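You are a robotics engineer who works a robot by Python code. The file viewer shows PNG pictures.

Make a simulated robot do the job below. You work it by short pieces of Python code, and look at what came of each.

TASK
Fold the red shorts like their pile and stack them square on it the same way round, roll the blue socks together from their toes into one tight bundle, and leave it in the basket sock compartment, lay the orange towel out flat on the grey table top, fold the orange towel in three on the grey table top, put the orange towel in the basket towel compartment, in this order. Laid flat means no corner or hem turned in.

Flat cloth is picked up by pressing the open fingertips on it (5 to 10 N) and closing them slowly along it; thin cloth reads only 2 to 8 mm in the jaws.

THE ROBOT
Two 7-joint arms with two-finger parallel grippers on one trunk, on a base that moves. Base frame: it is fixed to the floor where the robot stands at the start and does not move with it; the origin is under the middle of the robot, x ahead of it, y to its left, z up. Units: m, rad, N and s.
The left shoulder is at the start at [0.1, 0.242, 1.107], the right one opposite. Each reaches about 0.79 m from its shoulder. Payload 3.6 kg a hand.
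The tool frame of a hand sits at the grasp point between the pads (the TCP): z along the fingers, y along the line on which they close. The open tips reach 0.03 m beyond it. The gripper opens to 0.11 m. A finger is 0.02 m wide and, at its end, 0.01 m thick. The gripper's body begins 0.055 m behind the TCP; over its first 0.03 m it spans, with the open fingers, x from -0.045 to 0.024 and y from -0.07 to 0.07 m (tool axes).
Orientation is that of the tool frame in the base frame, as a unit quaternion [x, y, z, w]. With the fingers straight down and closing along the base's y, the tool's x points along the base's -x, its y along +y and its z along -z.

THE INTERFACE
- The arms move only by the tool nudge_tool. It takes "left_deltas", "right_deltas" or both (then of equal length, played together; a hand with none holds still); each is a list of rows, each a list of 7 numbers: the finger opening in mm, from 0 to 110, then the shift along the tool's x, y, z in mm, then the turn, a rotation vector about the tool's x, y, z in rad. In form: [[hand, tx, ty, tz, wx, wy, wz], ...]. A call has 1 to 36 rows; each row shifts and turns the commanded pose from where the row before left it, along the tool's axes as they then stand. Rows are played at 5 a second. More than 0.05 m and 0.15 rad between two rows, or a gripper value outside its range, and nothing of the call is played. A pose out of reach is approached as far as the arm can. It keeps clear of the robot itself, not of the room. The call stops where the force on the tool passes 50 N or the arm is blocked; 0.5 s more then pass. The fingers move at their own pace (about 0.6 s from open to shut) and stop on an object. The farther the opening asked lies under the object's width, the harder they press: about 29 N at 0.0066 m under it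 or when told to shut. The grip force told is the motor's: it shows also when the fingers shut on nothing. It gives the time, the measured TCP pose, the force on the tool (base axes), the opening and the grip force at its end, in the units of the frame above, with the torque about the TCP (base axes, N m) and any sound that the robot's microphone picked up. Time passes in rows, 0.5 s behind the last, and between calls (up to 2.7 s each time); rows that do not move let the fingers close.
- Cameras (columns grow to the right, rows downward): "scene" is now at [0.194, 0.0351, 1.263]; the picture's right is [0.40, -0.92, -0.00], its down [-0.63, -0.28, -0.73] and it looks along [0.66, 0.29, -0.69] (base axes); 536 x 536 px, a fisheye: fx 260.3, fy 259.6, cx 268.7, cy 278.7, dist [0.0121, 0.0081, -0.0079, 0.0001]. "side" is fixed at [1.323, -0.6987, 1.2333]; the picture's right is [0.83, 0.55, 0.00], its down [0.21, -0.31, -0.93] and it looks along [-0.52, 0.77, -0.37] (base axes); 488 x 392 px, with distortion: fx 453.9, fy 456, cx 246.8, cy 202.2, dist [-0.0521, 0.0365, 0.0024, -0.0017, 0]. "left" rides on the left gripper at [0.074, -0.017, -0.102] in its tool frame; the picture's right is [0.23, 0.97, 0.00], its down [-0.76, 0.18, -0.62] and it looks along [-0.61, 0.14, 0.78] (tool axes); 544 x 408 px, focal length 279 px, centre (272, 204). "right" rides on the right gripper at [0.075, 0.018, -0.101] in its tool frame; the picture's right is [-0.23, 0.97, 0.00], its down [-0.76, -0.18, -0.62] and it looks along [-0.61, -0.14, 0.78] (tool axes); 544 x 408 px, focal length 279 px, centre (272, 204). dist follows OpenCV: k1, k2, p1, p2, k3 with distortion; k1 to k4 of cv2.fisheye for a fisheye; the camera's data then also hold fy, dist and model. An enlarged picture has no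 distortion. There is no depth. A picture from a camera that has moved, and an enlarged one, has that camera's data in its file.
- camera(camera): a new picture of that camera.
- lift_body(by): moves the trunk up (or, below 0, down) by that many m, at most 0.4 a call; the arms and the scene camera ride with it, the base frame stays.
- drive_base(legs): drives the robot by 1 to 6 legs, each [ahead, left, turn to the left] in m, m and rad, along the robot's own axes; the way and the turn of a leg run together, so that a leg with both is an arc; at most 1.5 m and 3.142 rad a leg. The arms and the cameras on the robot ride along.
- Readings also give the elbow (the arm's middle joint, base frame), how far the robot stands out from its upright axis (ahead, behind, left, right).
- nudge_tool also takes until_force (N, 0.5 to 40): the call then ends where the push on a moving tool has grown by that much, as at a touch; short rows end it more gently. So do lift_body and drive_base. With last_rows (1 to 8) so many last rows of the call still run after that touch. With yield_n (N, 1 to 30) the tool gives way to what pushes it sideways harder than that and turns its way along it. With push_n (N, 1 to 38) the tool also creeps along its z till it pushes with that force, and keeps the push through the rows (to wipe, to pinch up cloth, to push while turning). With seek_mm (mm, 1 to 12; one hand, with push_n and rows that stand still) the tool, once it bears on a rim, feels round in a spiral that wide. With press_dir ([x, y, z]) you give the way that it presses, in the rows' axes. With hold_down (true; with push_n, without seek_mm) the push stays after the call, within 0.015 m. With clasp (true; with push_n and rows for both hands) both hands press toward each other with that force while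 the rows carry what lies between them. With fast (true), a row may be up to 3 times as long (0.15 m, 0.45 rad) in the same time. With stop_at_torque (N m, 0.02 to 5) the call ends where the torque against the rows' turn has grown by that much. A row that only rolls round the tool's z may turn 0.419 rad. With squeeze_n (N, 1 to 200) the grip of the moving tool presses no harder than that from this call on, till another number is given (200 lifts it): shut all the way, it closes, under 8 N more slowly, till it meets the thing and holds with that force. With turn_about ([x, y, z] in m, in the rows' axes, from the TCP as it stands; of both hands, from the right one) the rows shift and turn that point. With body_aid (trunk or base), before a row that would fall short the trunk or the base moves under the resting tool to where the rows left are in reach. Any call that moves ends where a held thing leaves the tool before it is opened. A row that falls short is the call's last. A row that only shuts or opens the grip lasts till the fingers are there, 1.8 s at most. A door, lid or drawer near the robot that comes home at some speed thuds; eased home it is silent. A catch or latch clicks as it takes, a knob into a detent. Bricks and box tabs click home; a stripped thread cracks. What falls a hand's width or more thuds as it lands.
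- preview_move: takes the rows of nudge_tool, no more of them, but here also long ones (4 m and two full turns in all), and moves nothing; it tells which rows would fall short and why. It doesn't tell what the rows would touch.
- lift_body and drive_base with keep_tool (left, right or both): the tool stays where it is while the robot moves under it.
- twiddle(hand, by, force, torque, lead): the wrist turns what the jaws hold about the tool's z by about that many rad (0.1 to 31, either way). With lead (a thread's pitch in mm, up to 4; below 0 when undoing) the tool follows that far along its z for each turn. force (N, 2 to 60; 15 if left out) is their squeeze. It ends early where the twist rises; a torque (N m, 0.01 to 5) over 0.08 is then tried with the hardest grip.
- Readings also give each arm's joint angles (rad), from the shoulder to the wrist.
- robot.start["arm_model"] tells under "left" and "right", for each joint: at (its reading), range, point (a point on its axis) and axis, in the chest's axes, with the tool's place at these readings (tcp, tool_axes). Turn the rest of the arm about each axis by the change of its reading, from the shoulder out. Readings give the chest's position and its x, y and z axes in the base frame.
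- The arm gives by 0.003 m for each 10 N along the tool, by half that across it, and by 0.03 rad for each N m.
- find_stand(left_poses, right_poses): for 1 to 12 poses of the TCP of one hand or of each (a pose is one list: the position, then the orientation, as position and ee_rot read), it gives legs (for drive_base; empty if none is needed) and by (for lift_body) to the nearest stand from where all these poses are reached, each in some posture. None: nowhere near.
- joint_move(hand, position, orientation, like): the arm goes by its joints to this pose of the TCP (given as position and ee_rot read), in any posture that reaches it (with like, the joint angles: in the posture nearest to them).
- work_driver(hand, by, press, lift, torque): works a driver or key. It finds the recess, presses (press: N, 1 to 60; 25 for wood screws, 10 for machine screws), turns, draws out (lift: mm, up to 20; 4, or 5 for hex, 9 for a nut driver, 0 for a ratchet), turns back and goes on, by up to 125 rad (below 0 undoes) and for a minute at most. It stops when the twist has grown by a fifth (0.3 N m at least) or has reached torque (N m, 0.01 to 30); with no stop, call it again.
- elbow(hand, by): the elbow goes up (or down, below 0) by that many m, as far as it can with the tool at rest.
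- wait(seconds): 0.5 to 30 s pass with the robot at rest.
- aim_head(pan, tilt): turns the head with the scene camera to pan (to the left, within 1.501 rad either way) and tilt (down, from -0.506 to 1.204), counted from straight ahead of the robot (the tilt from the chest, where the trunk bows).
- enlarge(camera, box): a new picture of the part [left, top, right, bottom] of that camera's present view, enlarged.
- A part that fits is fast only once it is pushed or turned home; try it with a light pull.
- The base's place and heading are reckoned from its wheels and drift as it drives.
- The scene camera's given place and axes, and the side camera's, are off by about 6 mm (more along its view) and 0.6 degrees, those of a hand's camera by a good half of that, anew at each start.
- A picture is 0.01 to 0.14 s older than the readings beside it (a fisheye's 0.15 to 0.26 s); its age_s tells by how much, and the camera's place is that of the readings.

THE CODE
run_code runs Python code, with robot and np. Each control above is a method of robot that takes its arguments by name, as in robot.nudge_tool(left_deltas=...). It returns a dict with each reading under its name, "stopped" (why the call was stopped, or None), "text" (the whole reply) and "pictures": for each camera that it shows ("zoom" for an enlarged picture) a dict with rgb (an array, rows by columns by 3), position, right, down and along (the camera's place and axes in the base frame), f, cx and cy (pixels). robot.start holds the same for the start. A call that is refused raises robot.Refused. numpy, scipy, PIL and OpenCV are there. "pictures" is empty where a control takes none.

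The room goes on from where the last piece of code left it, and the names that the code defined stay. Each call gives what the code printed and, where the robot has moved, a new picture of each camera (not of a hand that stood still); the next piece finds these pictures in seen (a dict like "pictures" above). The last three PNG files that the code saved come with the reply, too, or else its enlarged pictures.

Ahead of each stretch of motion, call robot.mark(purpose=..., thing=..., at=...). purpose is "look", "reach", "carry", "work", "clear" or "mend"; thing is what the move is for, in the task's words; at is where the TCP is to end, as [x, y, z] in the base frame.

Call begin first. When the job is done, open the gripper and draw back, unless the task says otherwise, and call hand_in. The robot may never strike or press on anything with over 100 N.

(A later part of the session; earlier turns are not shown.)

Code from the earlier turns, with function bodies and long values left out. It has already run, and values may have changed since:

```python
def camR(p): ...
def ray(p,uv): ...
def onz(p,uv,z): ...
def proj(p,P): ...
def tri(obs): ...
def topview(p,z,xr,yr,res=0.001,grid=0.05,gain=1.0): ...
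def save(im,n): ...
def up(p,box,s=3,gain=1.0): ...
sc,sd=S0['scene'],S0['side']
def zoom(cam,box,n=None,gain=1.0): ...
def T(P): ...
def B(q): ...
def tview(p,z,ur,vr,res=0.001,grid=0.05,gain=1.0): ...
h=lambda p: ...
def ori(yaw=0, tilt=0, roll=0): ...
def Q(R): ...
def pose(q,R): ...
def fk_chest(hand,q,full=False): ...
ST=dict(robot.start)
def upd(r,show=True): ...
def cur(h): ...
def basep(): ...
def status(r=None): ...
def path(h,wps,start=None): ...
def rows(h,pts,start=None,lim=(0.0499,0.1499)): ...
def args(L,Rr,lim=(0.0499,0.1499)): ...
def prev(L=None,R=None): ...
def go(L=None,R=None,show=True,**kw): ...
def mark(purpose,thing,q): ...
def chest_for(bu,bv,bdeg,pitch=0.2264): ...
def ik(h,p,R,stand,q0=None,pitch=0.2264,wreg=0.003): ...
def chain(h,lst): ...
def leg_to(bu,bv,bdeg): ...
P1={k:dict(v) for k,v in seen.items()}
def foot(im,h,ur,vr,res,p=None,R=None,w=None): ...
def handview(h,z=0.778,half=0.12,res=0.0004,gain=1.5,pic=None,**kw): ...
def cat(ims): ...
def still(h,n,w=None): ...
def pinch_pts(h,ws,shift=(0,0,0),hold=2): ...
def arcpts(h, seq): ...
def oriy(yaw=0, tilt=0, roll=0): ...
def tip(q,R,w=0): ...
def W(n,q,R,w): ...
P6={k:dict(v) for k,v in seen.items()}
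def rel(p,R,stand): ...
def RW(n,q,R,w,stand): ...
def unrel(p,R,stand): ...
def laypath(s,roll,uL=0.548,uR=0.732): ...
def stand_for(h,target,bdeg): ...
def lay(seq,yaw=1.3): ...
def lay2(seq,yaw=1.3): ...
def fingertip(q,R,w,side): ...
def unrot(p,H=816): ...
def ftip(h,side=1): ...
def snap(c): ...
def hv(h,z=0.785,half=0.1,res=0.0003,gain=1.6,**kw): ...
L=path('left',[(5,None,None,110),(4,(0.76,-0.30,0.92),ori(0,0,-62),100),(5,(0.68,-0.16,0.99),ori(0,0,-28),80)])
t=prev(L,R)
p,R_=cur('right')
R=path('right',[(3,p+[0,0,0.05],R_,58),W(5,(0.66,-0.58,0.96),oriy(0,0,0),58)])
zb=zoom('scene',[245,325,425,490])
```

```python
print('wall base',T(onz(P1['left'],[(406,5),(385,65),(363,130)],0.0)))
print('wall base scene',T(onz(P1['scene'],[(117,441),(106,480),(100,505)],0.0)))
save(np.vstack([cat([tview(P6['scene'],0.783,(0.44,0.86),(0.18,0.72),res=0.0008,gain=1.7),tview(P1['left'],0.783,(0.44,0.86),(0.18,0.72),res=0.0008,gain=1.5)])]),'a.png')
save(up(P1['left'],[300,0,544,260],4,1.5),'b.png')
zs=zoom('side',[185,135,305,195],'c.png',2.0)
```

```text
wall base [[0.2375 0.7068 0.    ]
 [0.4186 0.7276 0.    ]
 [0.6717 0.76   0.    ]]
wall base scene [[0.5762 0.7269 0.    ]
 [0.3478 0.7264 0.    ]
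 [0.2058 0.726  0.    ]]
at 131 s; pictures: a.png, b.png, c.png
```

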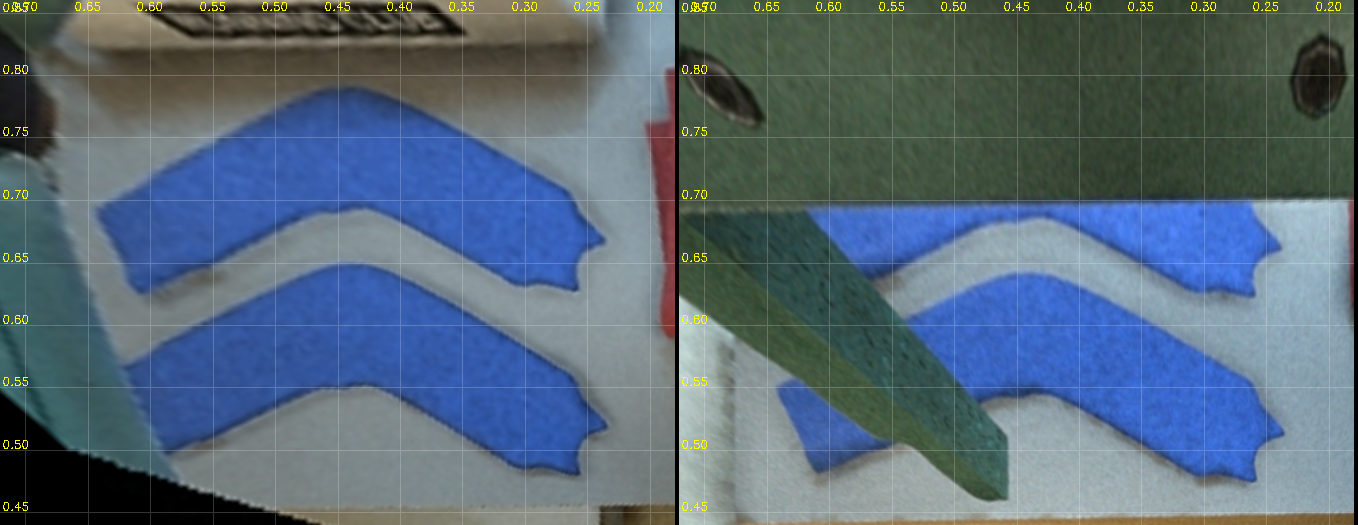

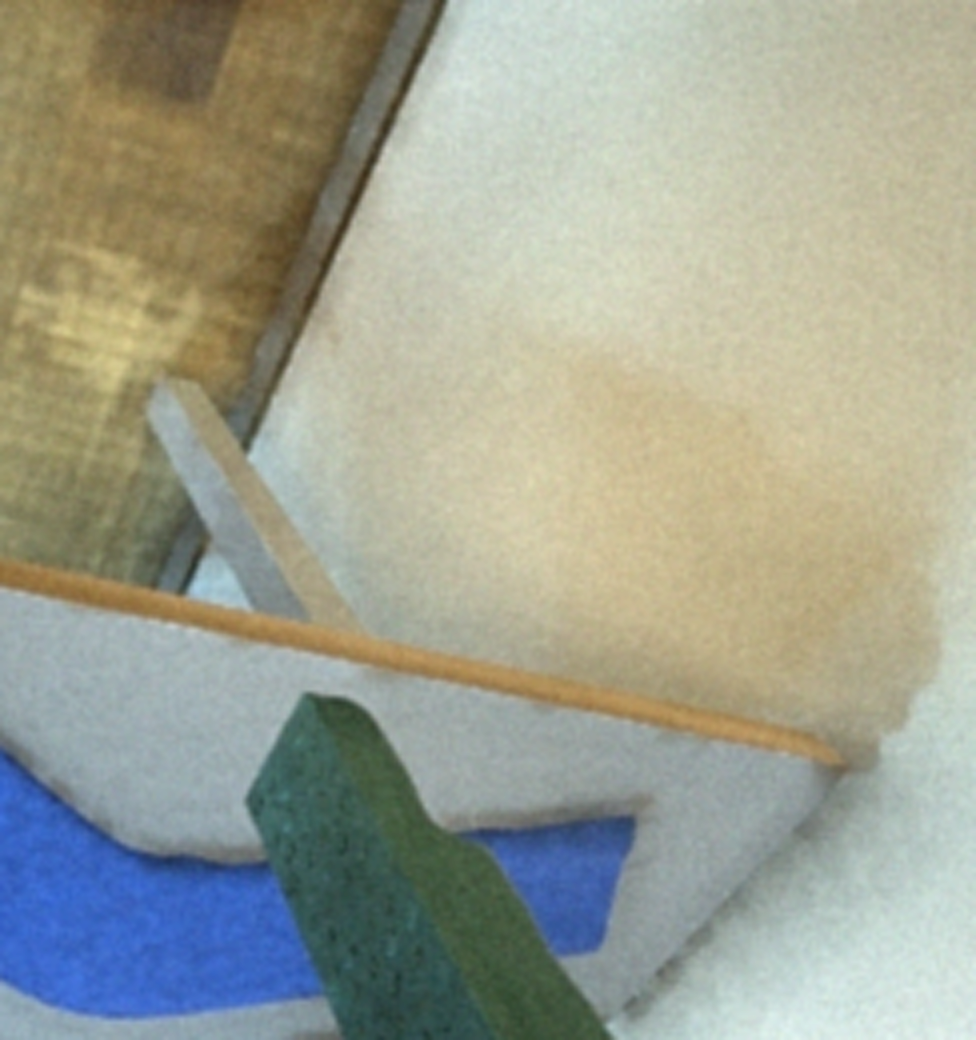

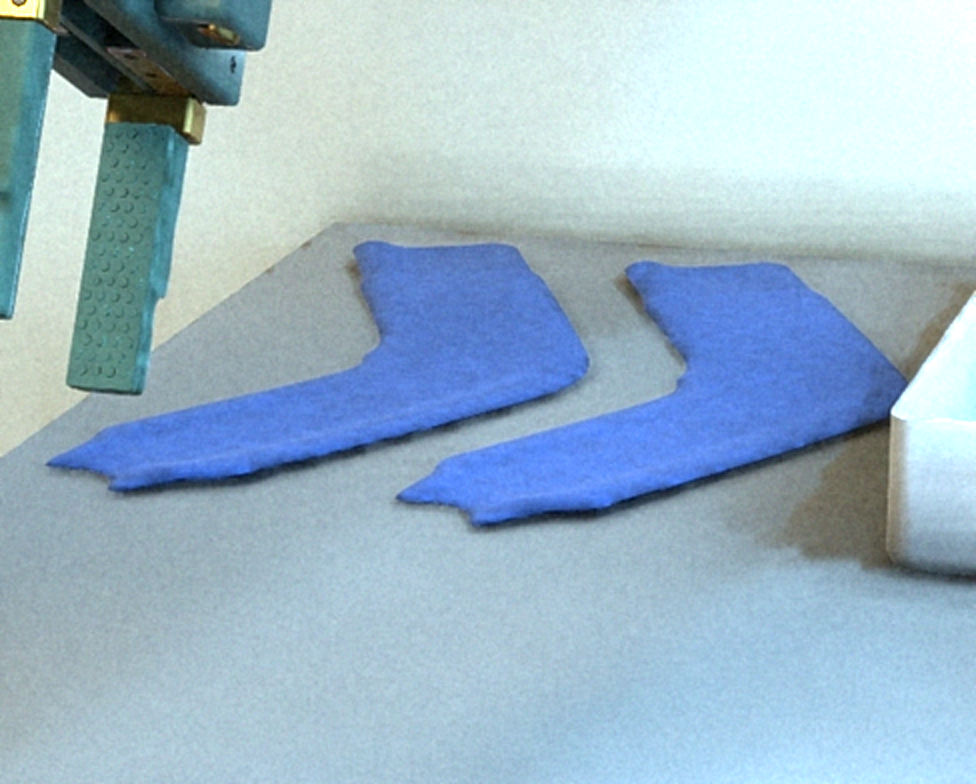

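```python
def track(h,pts,stand=None,q=None,show=True):
    stand=tuple(basep()) if stand is None else stand; cp,C=chest_for(*stand); out=[]
    for p,R_,w in pts:
        q,e,er=ik(h,p,R_,stand,q); J=fk_chest(h,q,True)[2]; out.append((q,e,er,T(cp+C@J[3]),T(cp+C@J[5])))
    return out
LP=(0.682,0.575); RP=(0.69,0.292)
for s in [(0.2,0.10,15),(0.2,0.05,15),(0.21,0.05,22),(0.19,0.08,25)]:
    L=path('left',[RW(8,(*LP,0.88),ori(29),50,s),RW(3,(*LP,0.785),ori(29),50,s),RW(4,(LP[0]-0.142,LP[1],0.80),ori(29),50,s)])
    R=path('right',[RW(8,(*RP,0.88),ori(-30),50,s),RW(3,(*RP,0.785),ori(-30),50,s),RW(4,(RP[0]-0.142,RP[1],0.80),ori(-30),50,s)])
    print(s)
    for hd,P_ in(('left',L),('right',R)):
        o=track(hd,P_)
        for i in(7,10,14): print('  ',hd,o[i][0].round(2),'err %.3f'%o[i][1],'elbow',unrel(o[i][3],np.eye(3),s)[0].round(3))
```

```text
(0.2, 0.1, 15)
   left [ 1.7   0.86 -1.45  1.41  2.15 -1.97  1.44] err 0.000 elbow [0.398 0.628 1.09 ]
   left [ 1.51  0.83 -1.44  1.35  1.94 -1.74  1.3 ] err 0.000 elbow [0.399 0.621 1.045]
   left [ 1.46  1.28 -1.47  1.97  1.91 -1.69  1.46] err 0.000 elbow [0.271 0.669 1.071]
   right [ 1.88 -0.02 -1.71  1.28 -2.    1.76 -1.62] err 0.000 elbow [0.654 0.006 1.127]
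   right [ 1.69 -0.04 -1.77  1.21 -2.08  1.61 -1.57] err 0.000 elbow [0.649 0.013 1.069]
   right [ 1.7  -0.08 -1.75  1.66 -2.2   1.69 -1.11] err 0.000 elbow [0.645 0.024 1.07 ]
(0.2, 0.05, 15)
   left [ 1.69  0.88 -1.41  1.27  2.14 -1.98  1.28] err 0.000 elbow [0.393 0.581 1.088]
   left [ 1.5   0.84 -1.41  1.2   1.95 -1.74  1.14] err 0.000 elbow [0.395 0.573 1.045]
   left [ 1.44  1.31 -1.43  1.83  1.94 -1.68  1.28] err 0.000 elbow [0.259 0.621 1.074]
   right [ 1.87 -0.21 -1.72  0.99 -1.97  1.78 -1.72] err 0.000 elbow [0.626 0.011 1.124]
   right [ 1.68 -0.24 -1.78  0.91 -2.04  1.62 -1.68] err 0.000 elbow [0.619 0.018 1.065]
   right [ 1.7  -0.24 -1.76  1.42 -2.15  1.67 -1.19] err 0.000 elbow [0.621 0.017 1.072]
(0.21, 0.05, 22)
   left [ 1.71  0.67 -1.43  1.15  2.13 -1.98  1.24] err 0.000 elbow [0.393 0.57  1.088]
   left [ 1.54  0.64 -1.43  1.08  1.94 -1.76  1.1 ] err 0.000 elbow [0.395 0.561 1.042]
   left [ 1.49  1.13 -1.45  1.76  1.94 -1.73  1.3 ] err 0.000 elbow [0.257 0.62  1.062]
   right [ 1.87  0.01 -1.7   1.26 -2.01  1.77 -1.54] err 0.000 elbow [0.676 0.004 1.126]
   right [ 1.69 -0.01 -1.76  1.2  -2.09  1.62 -1.49] err 0.000 elbow [0.671 0.01  1.068]
   right [ 1.69 -0.08 -1.74  1.59 -2.2   1.69 -1.06] err 0.000 elbow [0.66  0.029 1.069]
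(0.19, 0.08, 25)
   left [ 1.73  0.49 -1.45  1.02  2.12 -1.97  1.25] err 0.000 elbow [0.393 0.573 1.091]
   left [ 1.57  0.45 -1.46  0.94  1.94 -1.75  1.1 ] err 0.000 elbow [0.395 0.562 1.043]
   left [ 1.55  0.95 -1.51  1.72  1.95 -1.75  1.38] err 0.000 elbow [0.261 0.642 1.058]
   right [ 1.88  0.2  -1.71  1.42 -2.02  1.76 -1.52] err 0.000 elbow [0.682 0.004 1.128]
   right [ 1.7   0.18 -1.76  1.36 -2.11  1.61 -1.47] err 0.000 elbow [0.678 0.01  1.07 ]
   right [ 1.69  0.1  -1.74  1.75 -2.22  1.7  -1.03] err 0.000 elbow [0.669 0.033 1.069]
at 131 s; pictures: none, as the robot has not moved
```

```python
s=(0.21,0.05,22)
L=path('left',[RW(9,(*LP,0.875),ori(29),46,s)]); R=path('right',[RW(9,(*RP,0.875),ori(-30),46,s)])
t=prev(L,R)
if 'short' not in t:
    mark('reach','blue socks',(*RP,0.815)); r=go(L,R)
    print(unrel(T(ST['left_elbow']),np.eye(3),s)[0], leg_to(*s))
```

```text
PREVIEW: every row is in reach
  > left joints allow a turn about the tool's z of: [4.363, -1.92]
  > right joints allow a turn about the tool's z of: [4.887, -1.396]
left p [ 0.8388 -0.0476  0.9056] z [-0.01 -0.   -1.  ] y [-0.12  0.99 -0.  ] w 0.0458 gf 0.0 F [-0.  -0.4  0.1] q [ 1.7   0.65 -1.42  1.09  2.12 -1.98  1.2 ] elb [0.57 0.05 1.09]
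right p [ 0.7396 -0.3126  0.9043] z [-0.01 -0.   -1.  ] y [ 0.78  0.62 -0.01] w 0.0456 gf 0.1 F [ 0.1 -0.3  0.4] q [ 1.86 -0.01 -1.72  1.21 -1.99  1.76 -1.57] elb [ 0.61 -0.57  1.13]
t 133.3 base [ 0.204  -0.3579  0.0734] chest [ 0.2813 -0.3594  1.1126]
[0.3943 0.5607 1.0871] [0.08445348630432985, 0.4016703561273626, 0.38269109183594746]
at 133 s; pictures: scene, right, left, side
```

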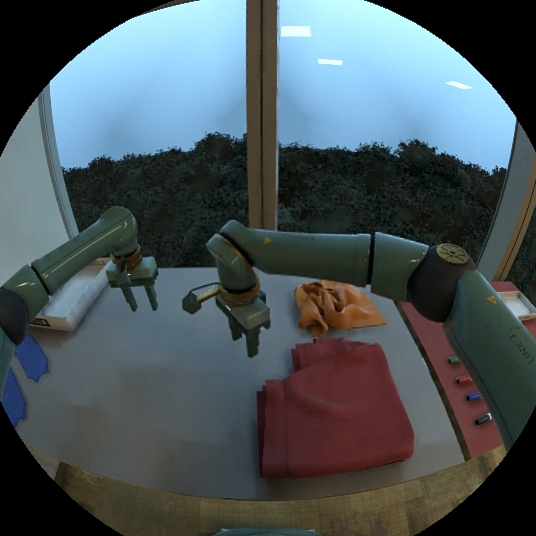

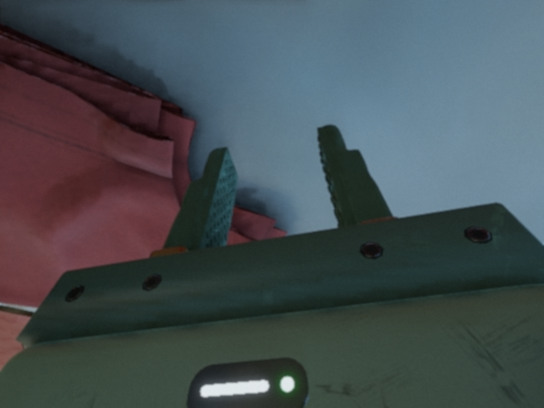

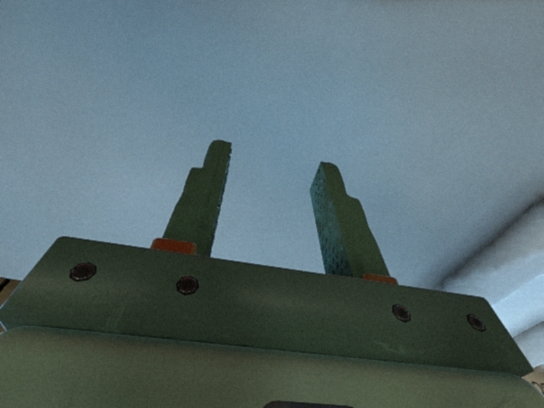

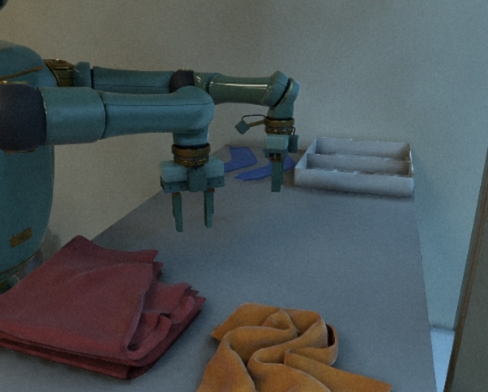

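```python
print('basket rim',T(tri([(P1['scene'],(167,286)),(sd,(296,167))])[0]))
r=upd(robot.drive_base(legs=[leg_to(*s)]))
r=upd(robot.aim_head(pan=0.25,tilt=0.75),False)
save(cat([hv('left',0.785,half=0.17,res=0.0005),hv('right',0.785,half=0.17,res=0.0005)]),'a.png')
```

```text
basket rim [0.8266 0.2476 0.8274]
left p [0.6773 0.5789 0.9051] z [-0. -0. -1.] y [-0.48  0.87 -0.  ] w 0.0458 gf 0.1 F [ 0.5 -0.2 -0.1] q [ 1.7   0.65 -1.42  1.09  2.11 -1.98  1.2 ] elb [0.39 0.56 1.09]
right p [0.6858 0.2958 0.9038] z [-0.   -0.01 -1.  ] y [ 0.49  0.87 -0.01] w 0.0456 gf 0.1 F [0.3 0.2 0.1] q [ 1.86 -0.01 -1.72  1.22 -1.99  1.75 -1.57] elb [0.66 0.01 1.12]
t 136.1 base [ 0.2054  0.0483 22.2469] chest [0.2792 0.0801 1.1126]
at 137 s; pictures: scene, right, left, side, a.png
```

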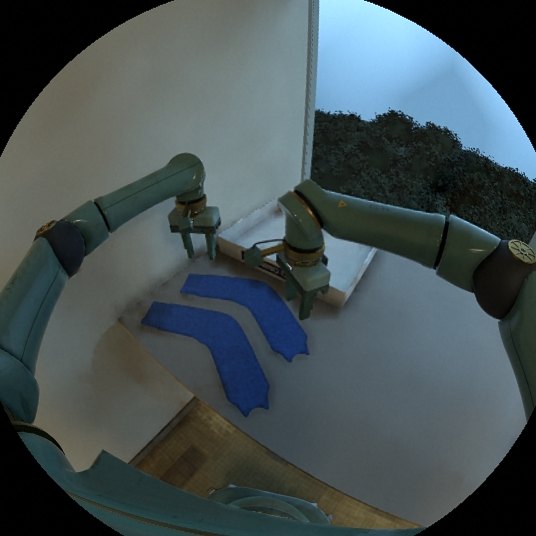

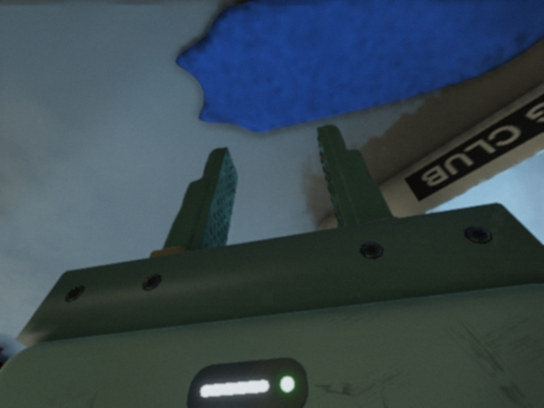

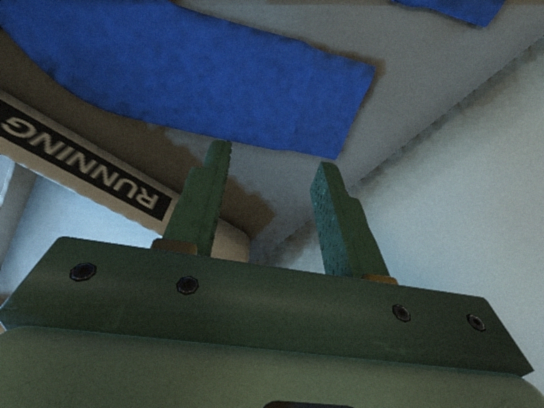

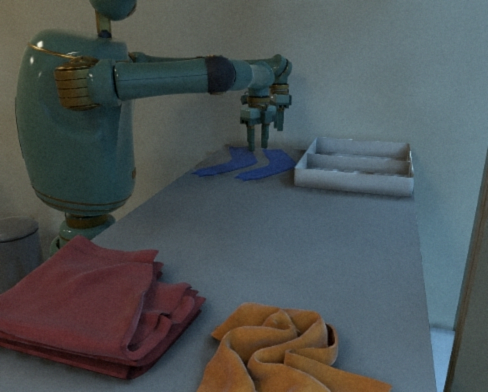

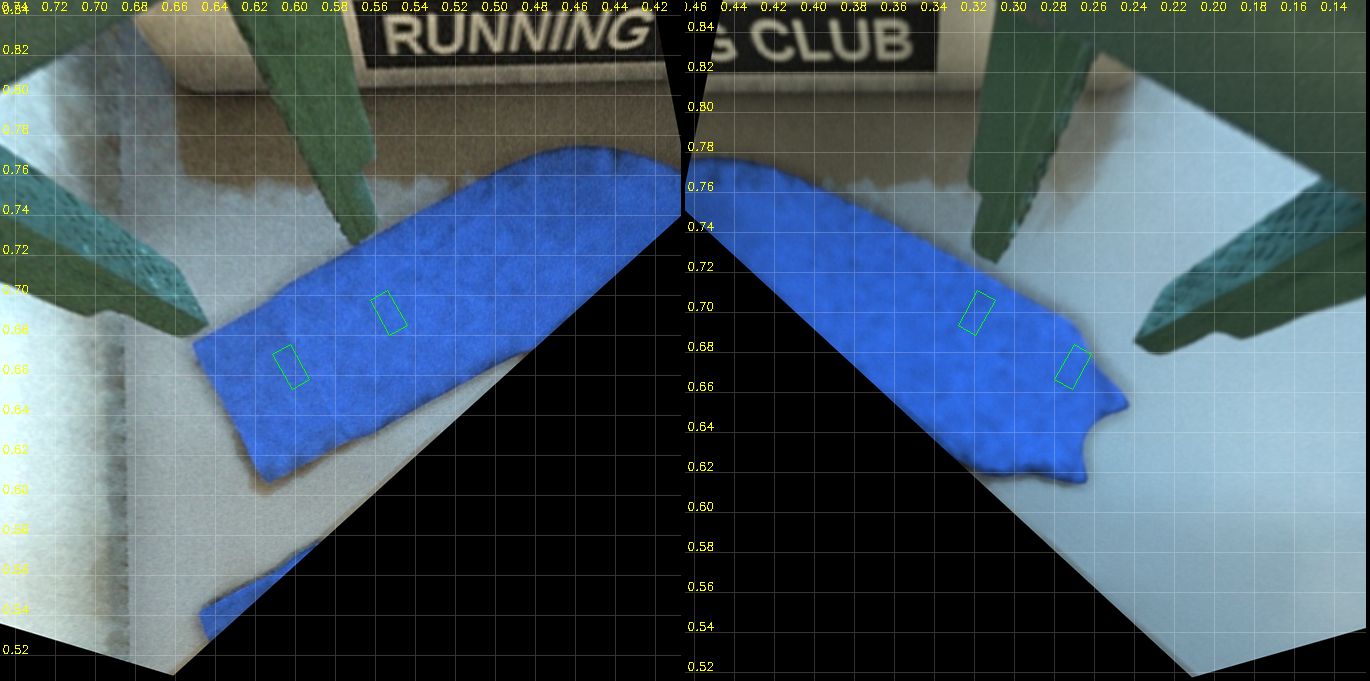

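```python
PS0=snap('scene'); save(tview(PS0,0.785,(0.42,0.84),(0.18,0.72),res=0.0006,gain=1.8),'c.png')
L=path('left',[W(5,(0.668,0.584,0.790),ori(29),44)]); R=path('right',[W(5,(0.672,0.304,0.792),ori(-30),44)])
r=go(L,R,show=False)
r=go(still('left',5),still('right',5),push_n=7)
yl=T(cur('left')[1][:,1]); yr=T(cur('right')[1][:,1])
ws=[38,32,26,20,14,0]
mark('work','blue socks',(0.68,0.318,0.815))
r=go(pinch_pts('left',ws,-0.016*yl),pinch_pts('right',ws,0.016*yr),push_n=7)
```

```text
> left joints allow a turn about the tool's z of: [4.014, -1.92]
  > right joints allow a turn about the tool's z of: [4.712, -1.571]
left p [0.6674 0.5854 0.8109] z [-0.    0.01 -1.  ] y [-0.48  0.87  0.01] w 0.0437 gf 0.0 F [-0.9 -0.9  8.9] q [ 1.51  0.64 -1.4   1.04  1.92 -1.75  1.06] elb [0.38 0.56 1.04]
right p [0.671  0.3047 0.8153] z [ 0.01  0.   -1.  ] y [0.5  0.87 0.  ] w 0.0437 gf 0.4 F [1.7 0.7 5.9] q [ 1.69 -0.06 -1.78  1.15 -2.06  1.6  -1.48] elb [0.65 0.02 1.07]
t 140.8 base [ 0.2054  0.0479 22.2469] chest [0.2782 0.0777 1.1127]
  > left joints allow a turn about the tool's z of: [4.014, -1.92]
  > right joints allow a turn about the tool's z of: [4.887, -1.396]
left p [0.6754 0.5712 0.811 ] z [ 0.  0. -1.] y [-0.48  0.87  0.  ] w 0.0041 gf 28.7 F [-0.7  0.   5.7] q [ 1.52  0.61 -1.41  1.05  1.91 -1.76  1.09] elb [0.39 0.55 1.04]
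right p [0.6787 0.3176 0.8149] z [ 0.  0. -1.] y [0.5  0.87 0.  ] w 0.0043 gf 5.9 F [-0.9 -2.   8.8] q [ 1.69 -0.12 -1.78  1.03 -2.04  1.61 -1.54] elb [0.64 0.04 1.07]
t 142.7 base [ 0.2054  0.0479 22.2469] chest [0.278  0.0778 1.1126]
at 143 s; pictures: scene, right, left, side, c.png
```

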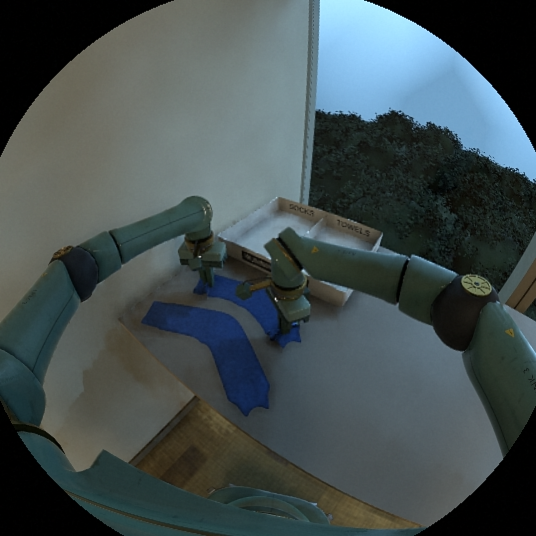

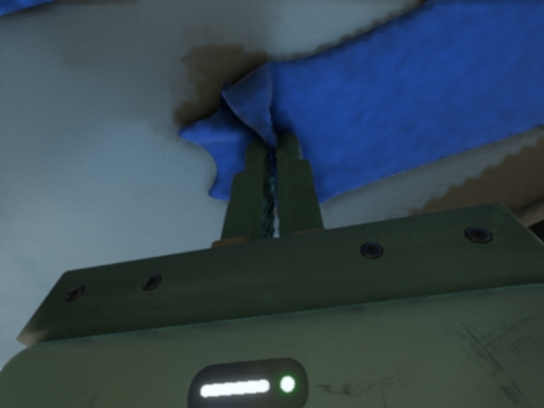

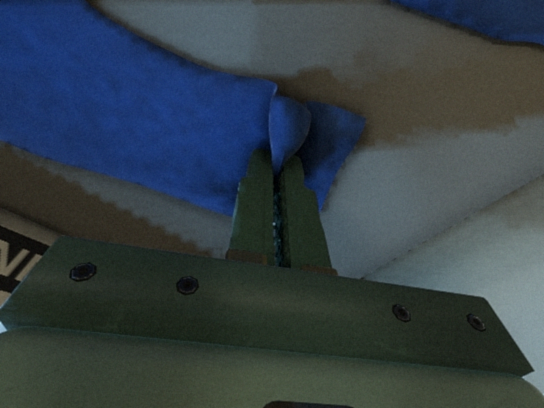

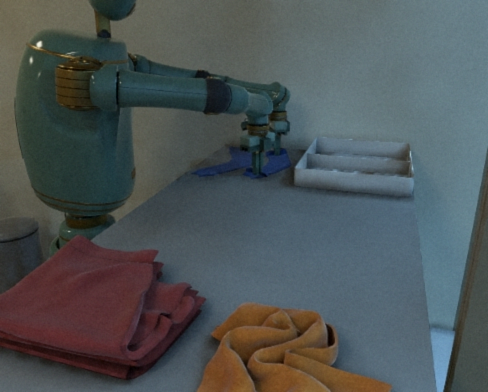

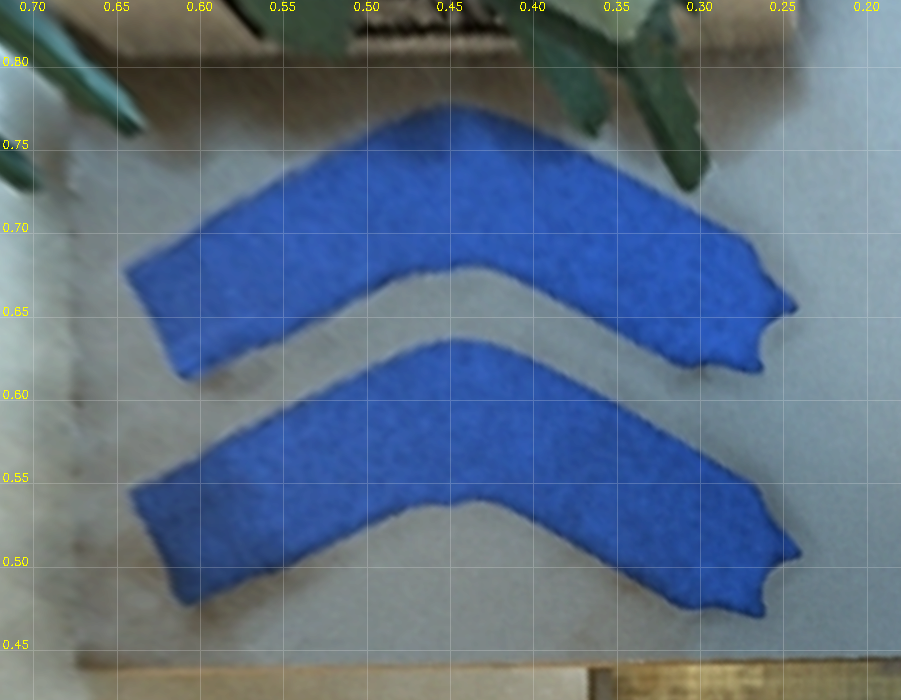

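```python
pl,Rl=cur('left'); pr,Rr=cur('right')
mark('carry','blue socks',pr+[-0.146,-0.003,0.005])
L=path('left',[(3,pl+[-0.005,0,0.035],None,0)]); R=path('right',[(3,pr+[-0.012,0,0.035],None,0)])
r=go(L,R,show=False)
b=basep(); r=upd(robot.drive_base(legs=[leg_to(b[0]-0.125,b[1]-0.002,b[2])]))
p_=snap('scene'); save(tview(p_,0.787,(0.42,0.84),(0.18,0.72),res=0.0006,gain=1.8),'c.png')
```

```text
left p [0.5457 0.5713 0.8411] z [-0.  0. -1.] y [-0.49  0.87  0.  ] w 0.0041 gf 29.0 F [ 0.4 -0.2 -0.6] q [ 1.57  0.66 -1.4   1.13  1.97 -1.84  1.16] elb [0.26 0.56 1.05]
right p [0.5435 0.3173 0.8458] z [-0.  0. -1.] y [ 0.5   0.87 -0.  ] w 0.0043 gf 5.1 F [0.3 0.1 0.3] q [ 1.76 -0.1  -1.77  1.13 -2.02  1.65 -1.5 ] elb [0.52 0.03 1.09]
t 145.2 base [ 0.0812  0.0478 22.2469] chest [0.1557 0.0782 1.1123]
at 145 s; pictures: scene, right, left, side, c.png
```

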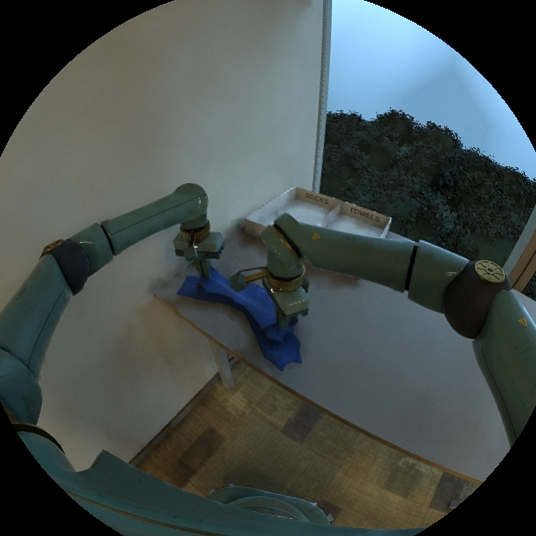

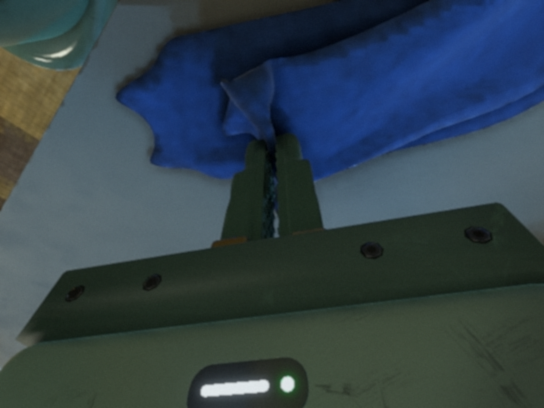

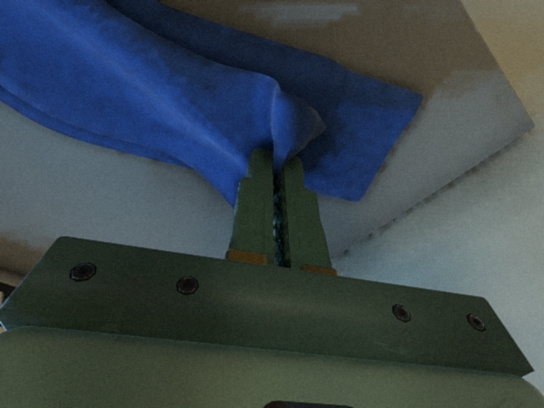

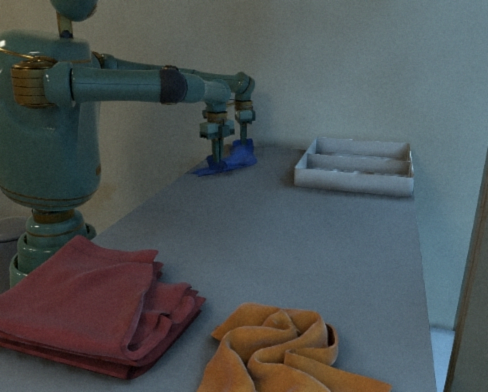

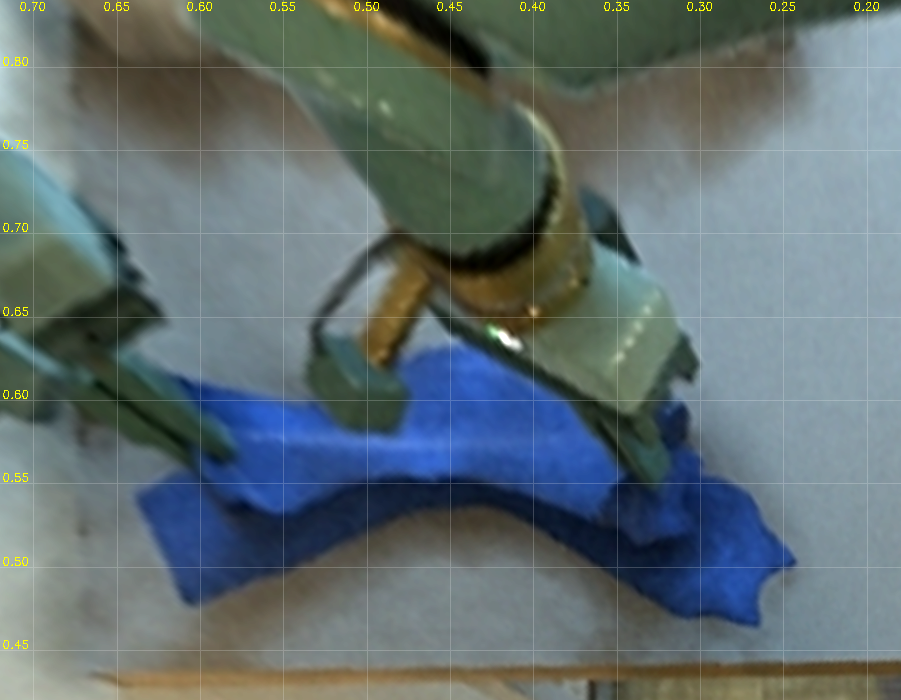

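```python
L=path('left',[W(2,(0.536,0.572,0.802),oriy(27,0,6),0),W(3,(0.539,0.567,0.7875),ori(27),0)]); R=path('right',[W(2,(0.529,0.312,0.806),oriy(-32,0,-6),0),W(3,(0.529,0.316,0.792),ori(-32),0)])
r=go(L,R,show=False)
r=go(still('left',3),still('right',3),push_n=2.5)
def spread(h,ws,sh):
    p,R_=cur(h); y=T(R_[:,1]); y[2]=0; return [(p+sh*y*w/ws[-1],R_,w) for w in ws]
r=go(spread('left',[14,20,26,32,38],0.014),spread('right',[14,20,26,32,38],-0.014),push_n=2.5)
pl,Rl=cur('left'); pr,Rr=cur('right')
mark('clear','blue socks',pr+[0,0,0.08])
L=path('left',[(3,pl+[0,0,0.05],None,40),(3,pl+[0.0,-0.03,0.11],None,40)]); R=path('right',[(3,pr+[0,0,0.05],None,45),(3,pr+[-0.01,-0.03,0.085],None,55)])
r=go(L,R)
p_=snap('scene'); save(tview(p_,0.787,(0.42,0.84),(0.18,0.72),res=0.0006,gain=1.8),'c.png')
zs=zoom('side',[180,130,290,195],'b.png',2.0)
```

```text
> left joints allow a turn about the tool's z of: [4.189, -1.92]
  > right joints allow a turn about the tool's z of: [4.712, -1.571]
left p [0.5381 0.5659 0.8161] z [ 0.  0. -1.] y [-0.45  0.89  0.  ] w 0.0041 gf 29.0 F [-0.3 -0.2  1.1] q [ 1.51  0.67 -1.4   1.16  1.92 -1.77  1.11] elb [0.25 0.56 1.04]
right p [0.5274 0.3158 0.8219] z [-0.  0. -1.] y [0.53 0.85 0.  ] w 0.0043 gf 5.0 F [ 0.4 -0.2  1. ] q [ 1.71 -0.1  -1.78  1.16 -2.05  1.61 -1.4 ] elb [0.52 0.03 1.08]
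t 148.8 base [ 0.0814  0.0476 22.2469] chest [0.1538 0.0776 1.1125]
  > left joints allow a turn about the tool's z of: [4.014, -1.92]
  > right joints allow a turn about the tool's z of: [4.712, -1.745]
left p [0.5317 0.5781 0.815 ] z [ 0.  0. -1.] y [-0.45  0.89  0.  ] w 0.0382 gf 0.1 F [ 0.3 -1.1  1.1] q [ 1.5   0.69 -1.39  1.15  1.92 -1.77  1.08] elb [0.24 0.57 1.04]
right p [0.52   0.3037 0.8185] z [ 0.  0. -1.] y [0.53 0.85 0.  ] w 0.0384 gf 0.2 F [0.2 0.7 0.8] q [ 1.71 -0.06 -1.79  1.25 -2.07  1.6  -1.34] elb [0.53 0.02 1.08]
t 150.3 base [ 0.0814  0.0476 22.2469] chest [0.1538 0.0775 1.1125]
  > left joints allow a turn about the tool's z of: [4.712, -2.094]
  > right joints allow a turn about the tool's z of: [4.712, -1.745]
left p [0.5317 0.5489 0.9242] z [ 0.  0. -1.] y [-0.45  0.89  0.  ] w 0.0410 gf 0.2 F [ 0.1 -0.4 -0.2] q [ 1.72  0.72 -1.42  1.32  2.16 -2.03  1.34] elb [0.24 0.58 1.09]
right p [0.5099 0.2737 0.9028] z [ 0. -0. -1.] y [0.53 0.85 0.  ] w 0.0552 gf 0.1 F [0.  0.1 0.1] q [ 1.88  0.06 -1.72  1.49 -2.    1.72 -1.3 ] elb [ 0.55 -0.01  1.13]
t 151.9 base [ 0.0814  0.0476 22.3615] chest [0.154  0.0779 1.1124]
at 152 s; pictures: scene, right, left, side, c.png, b.png
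```

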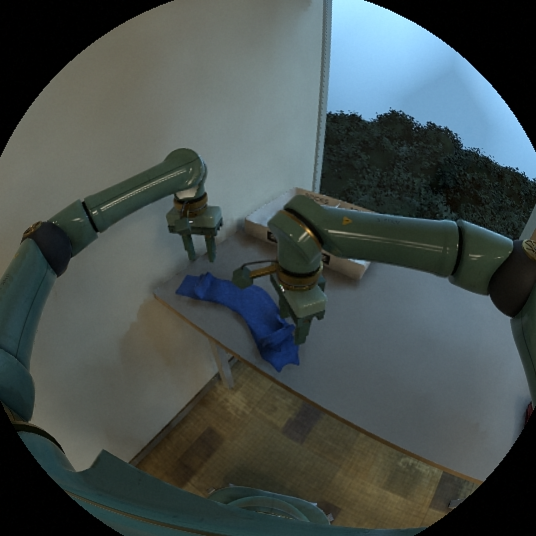

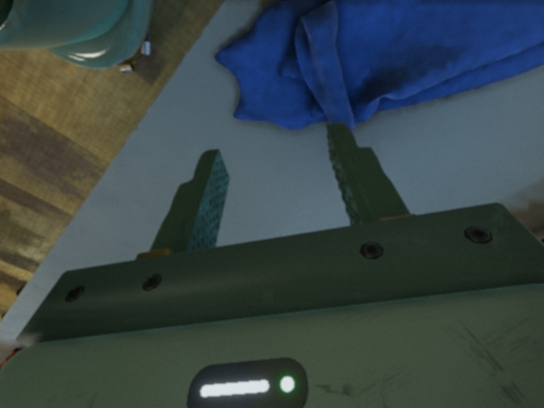

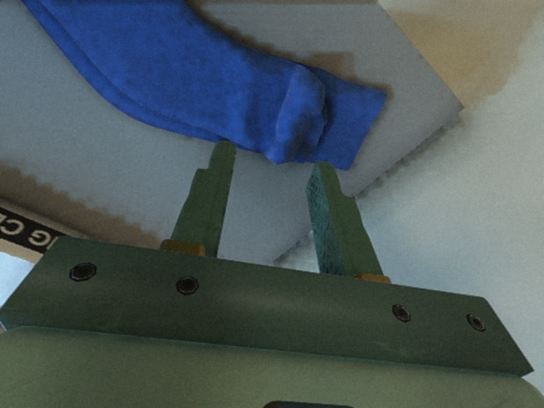

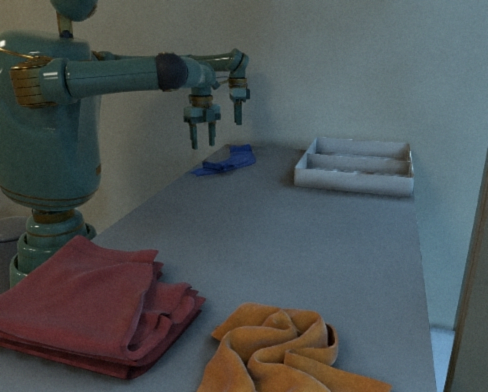

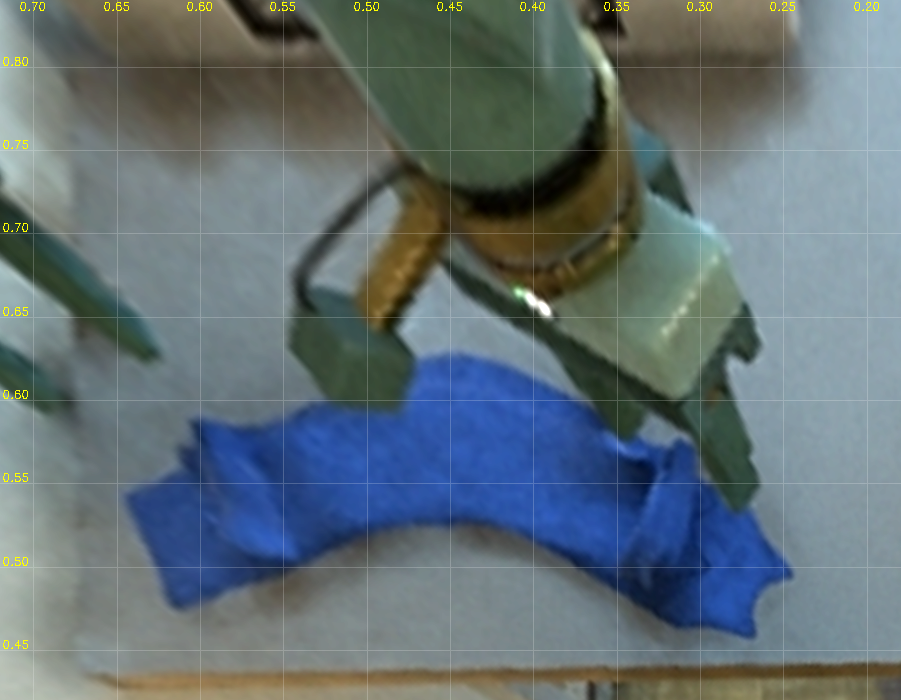

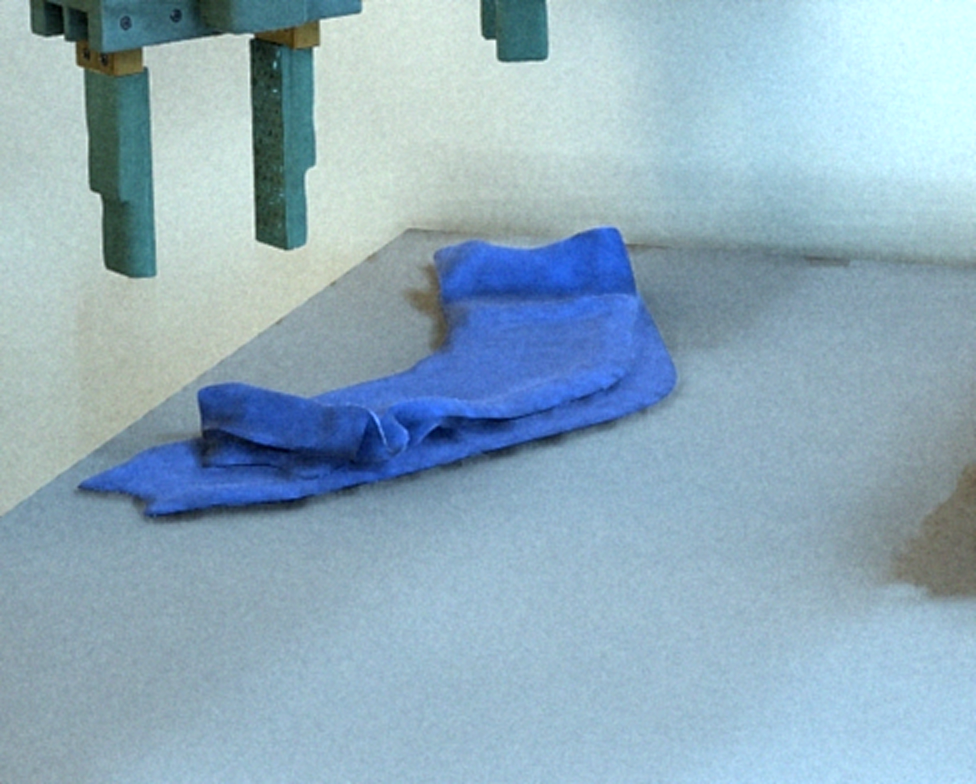

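```python
zoom('right',[200,0,400,150],'a.png',2.2)
zoom('left',[230,30,410,180],'b.png',2.0)
zoom('side',[186,152,240,186],'c.png',2.2)
```

```text
at 152 s; pictures: a.png, b.png, c.png
```

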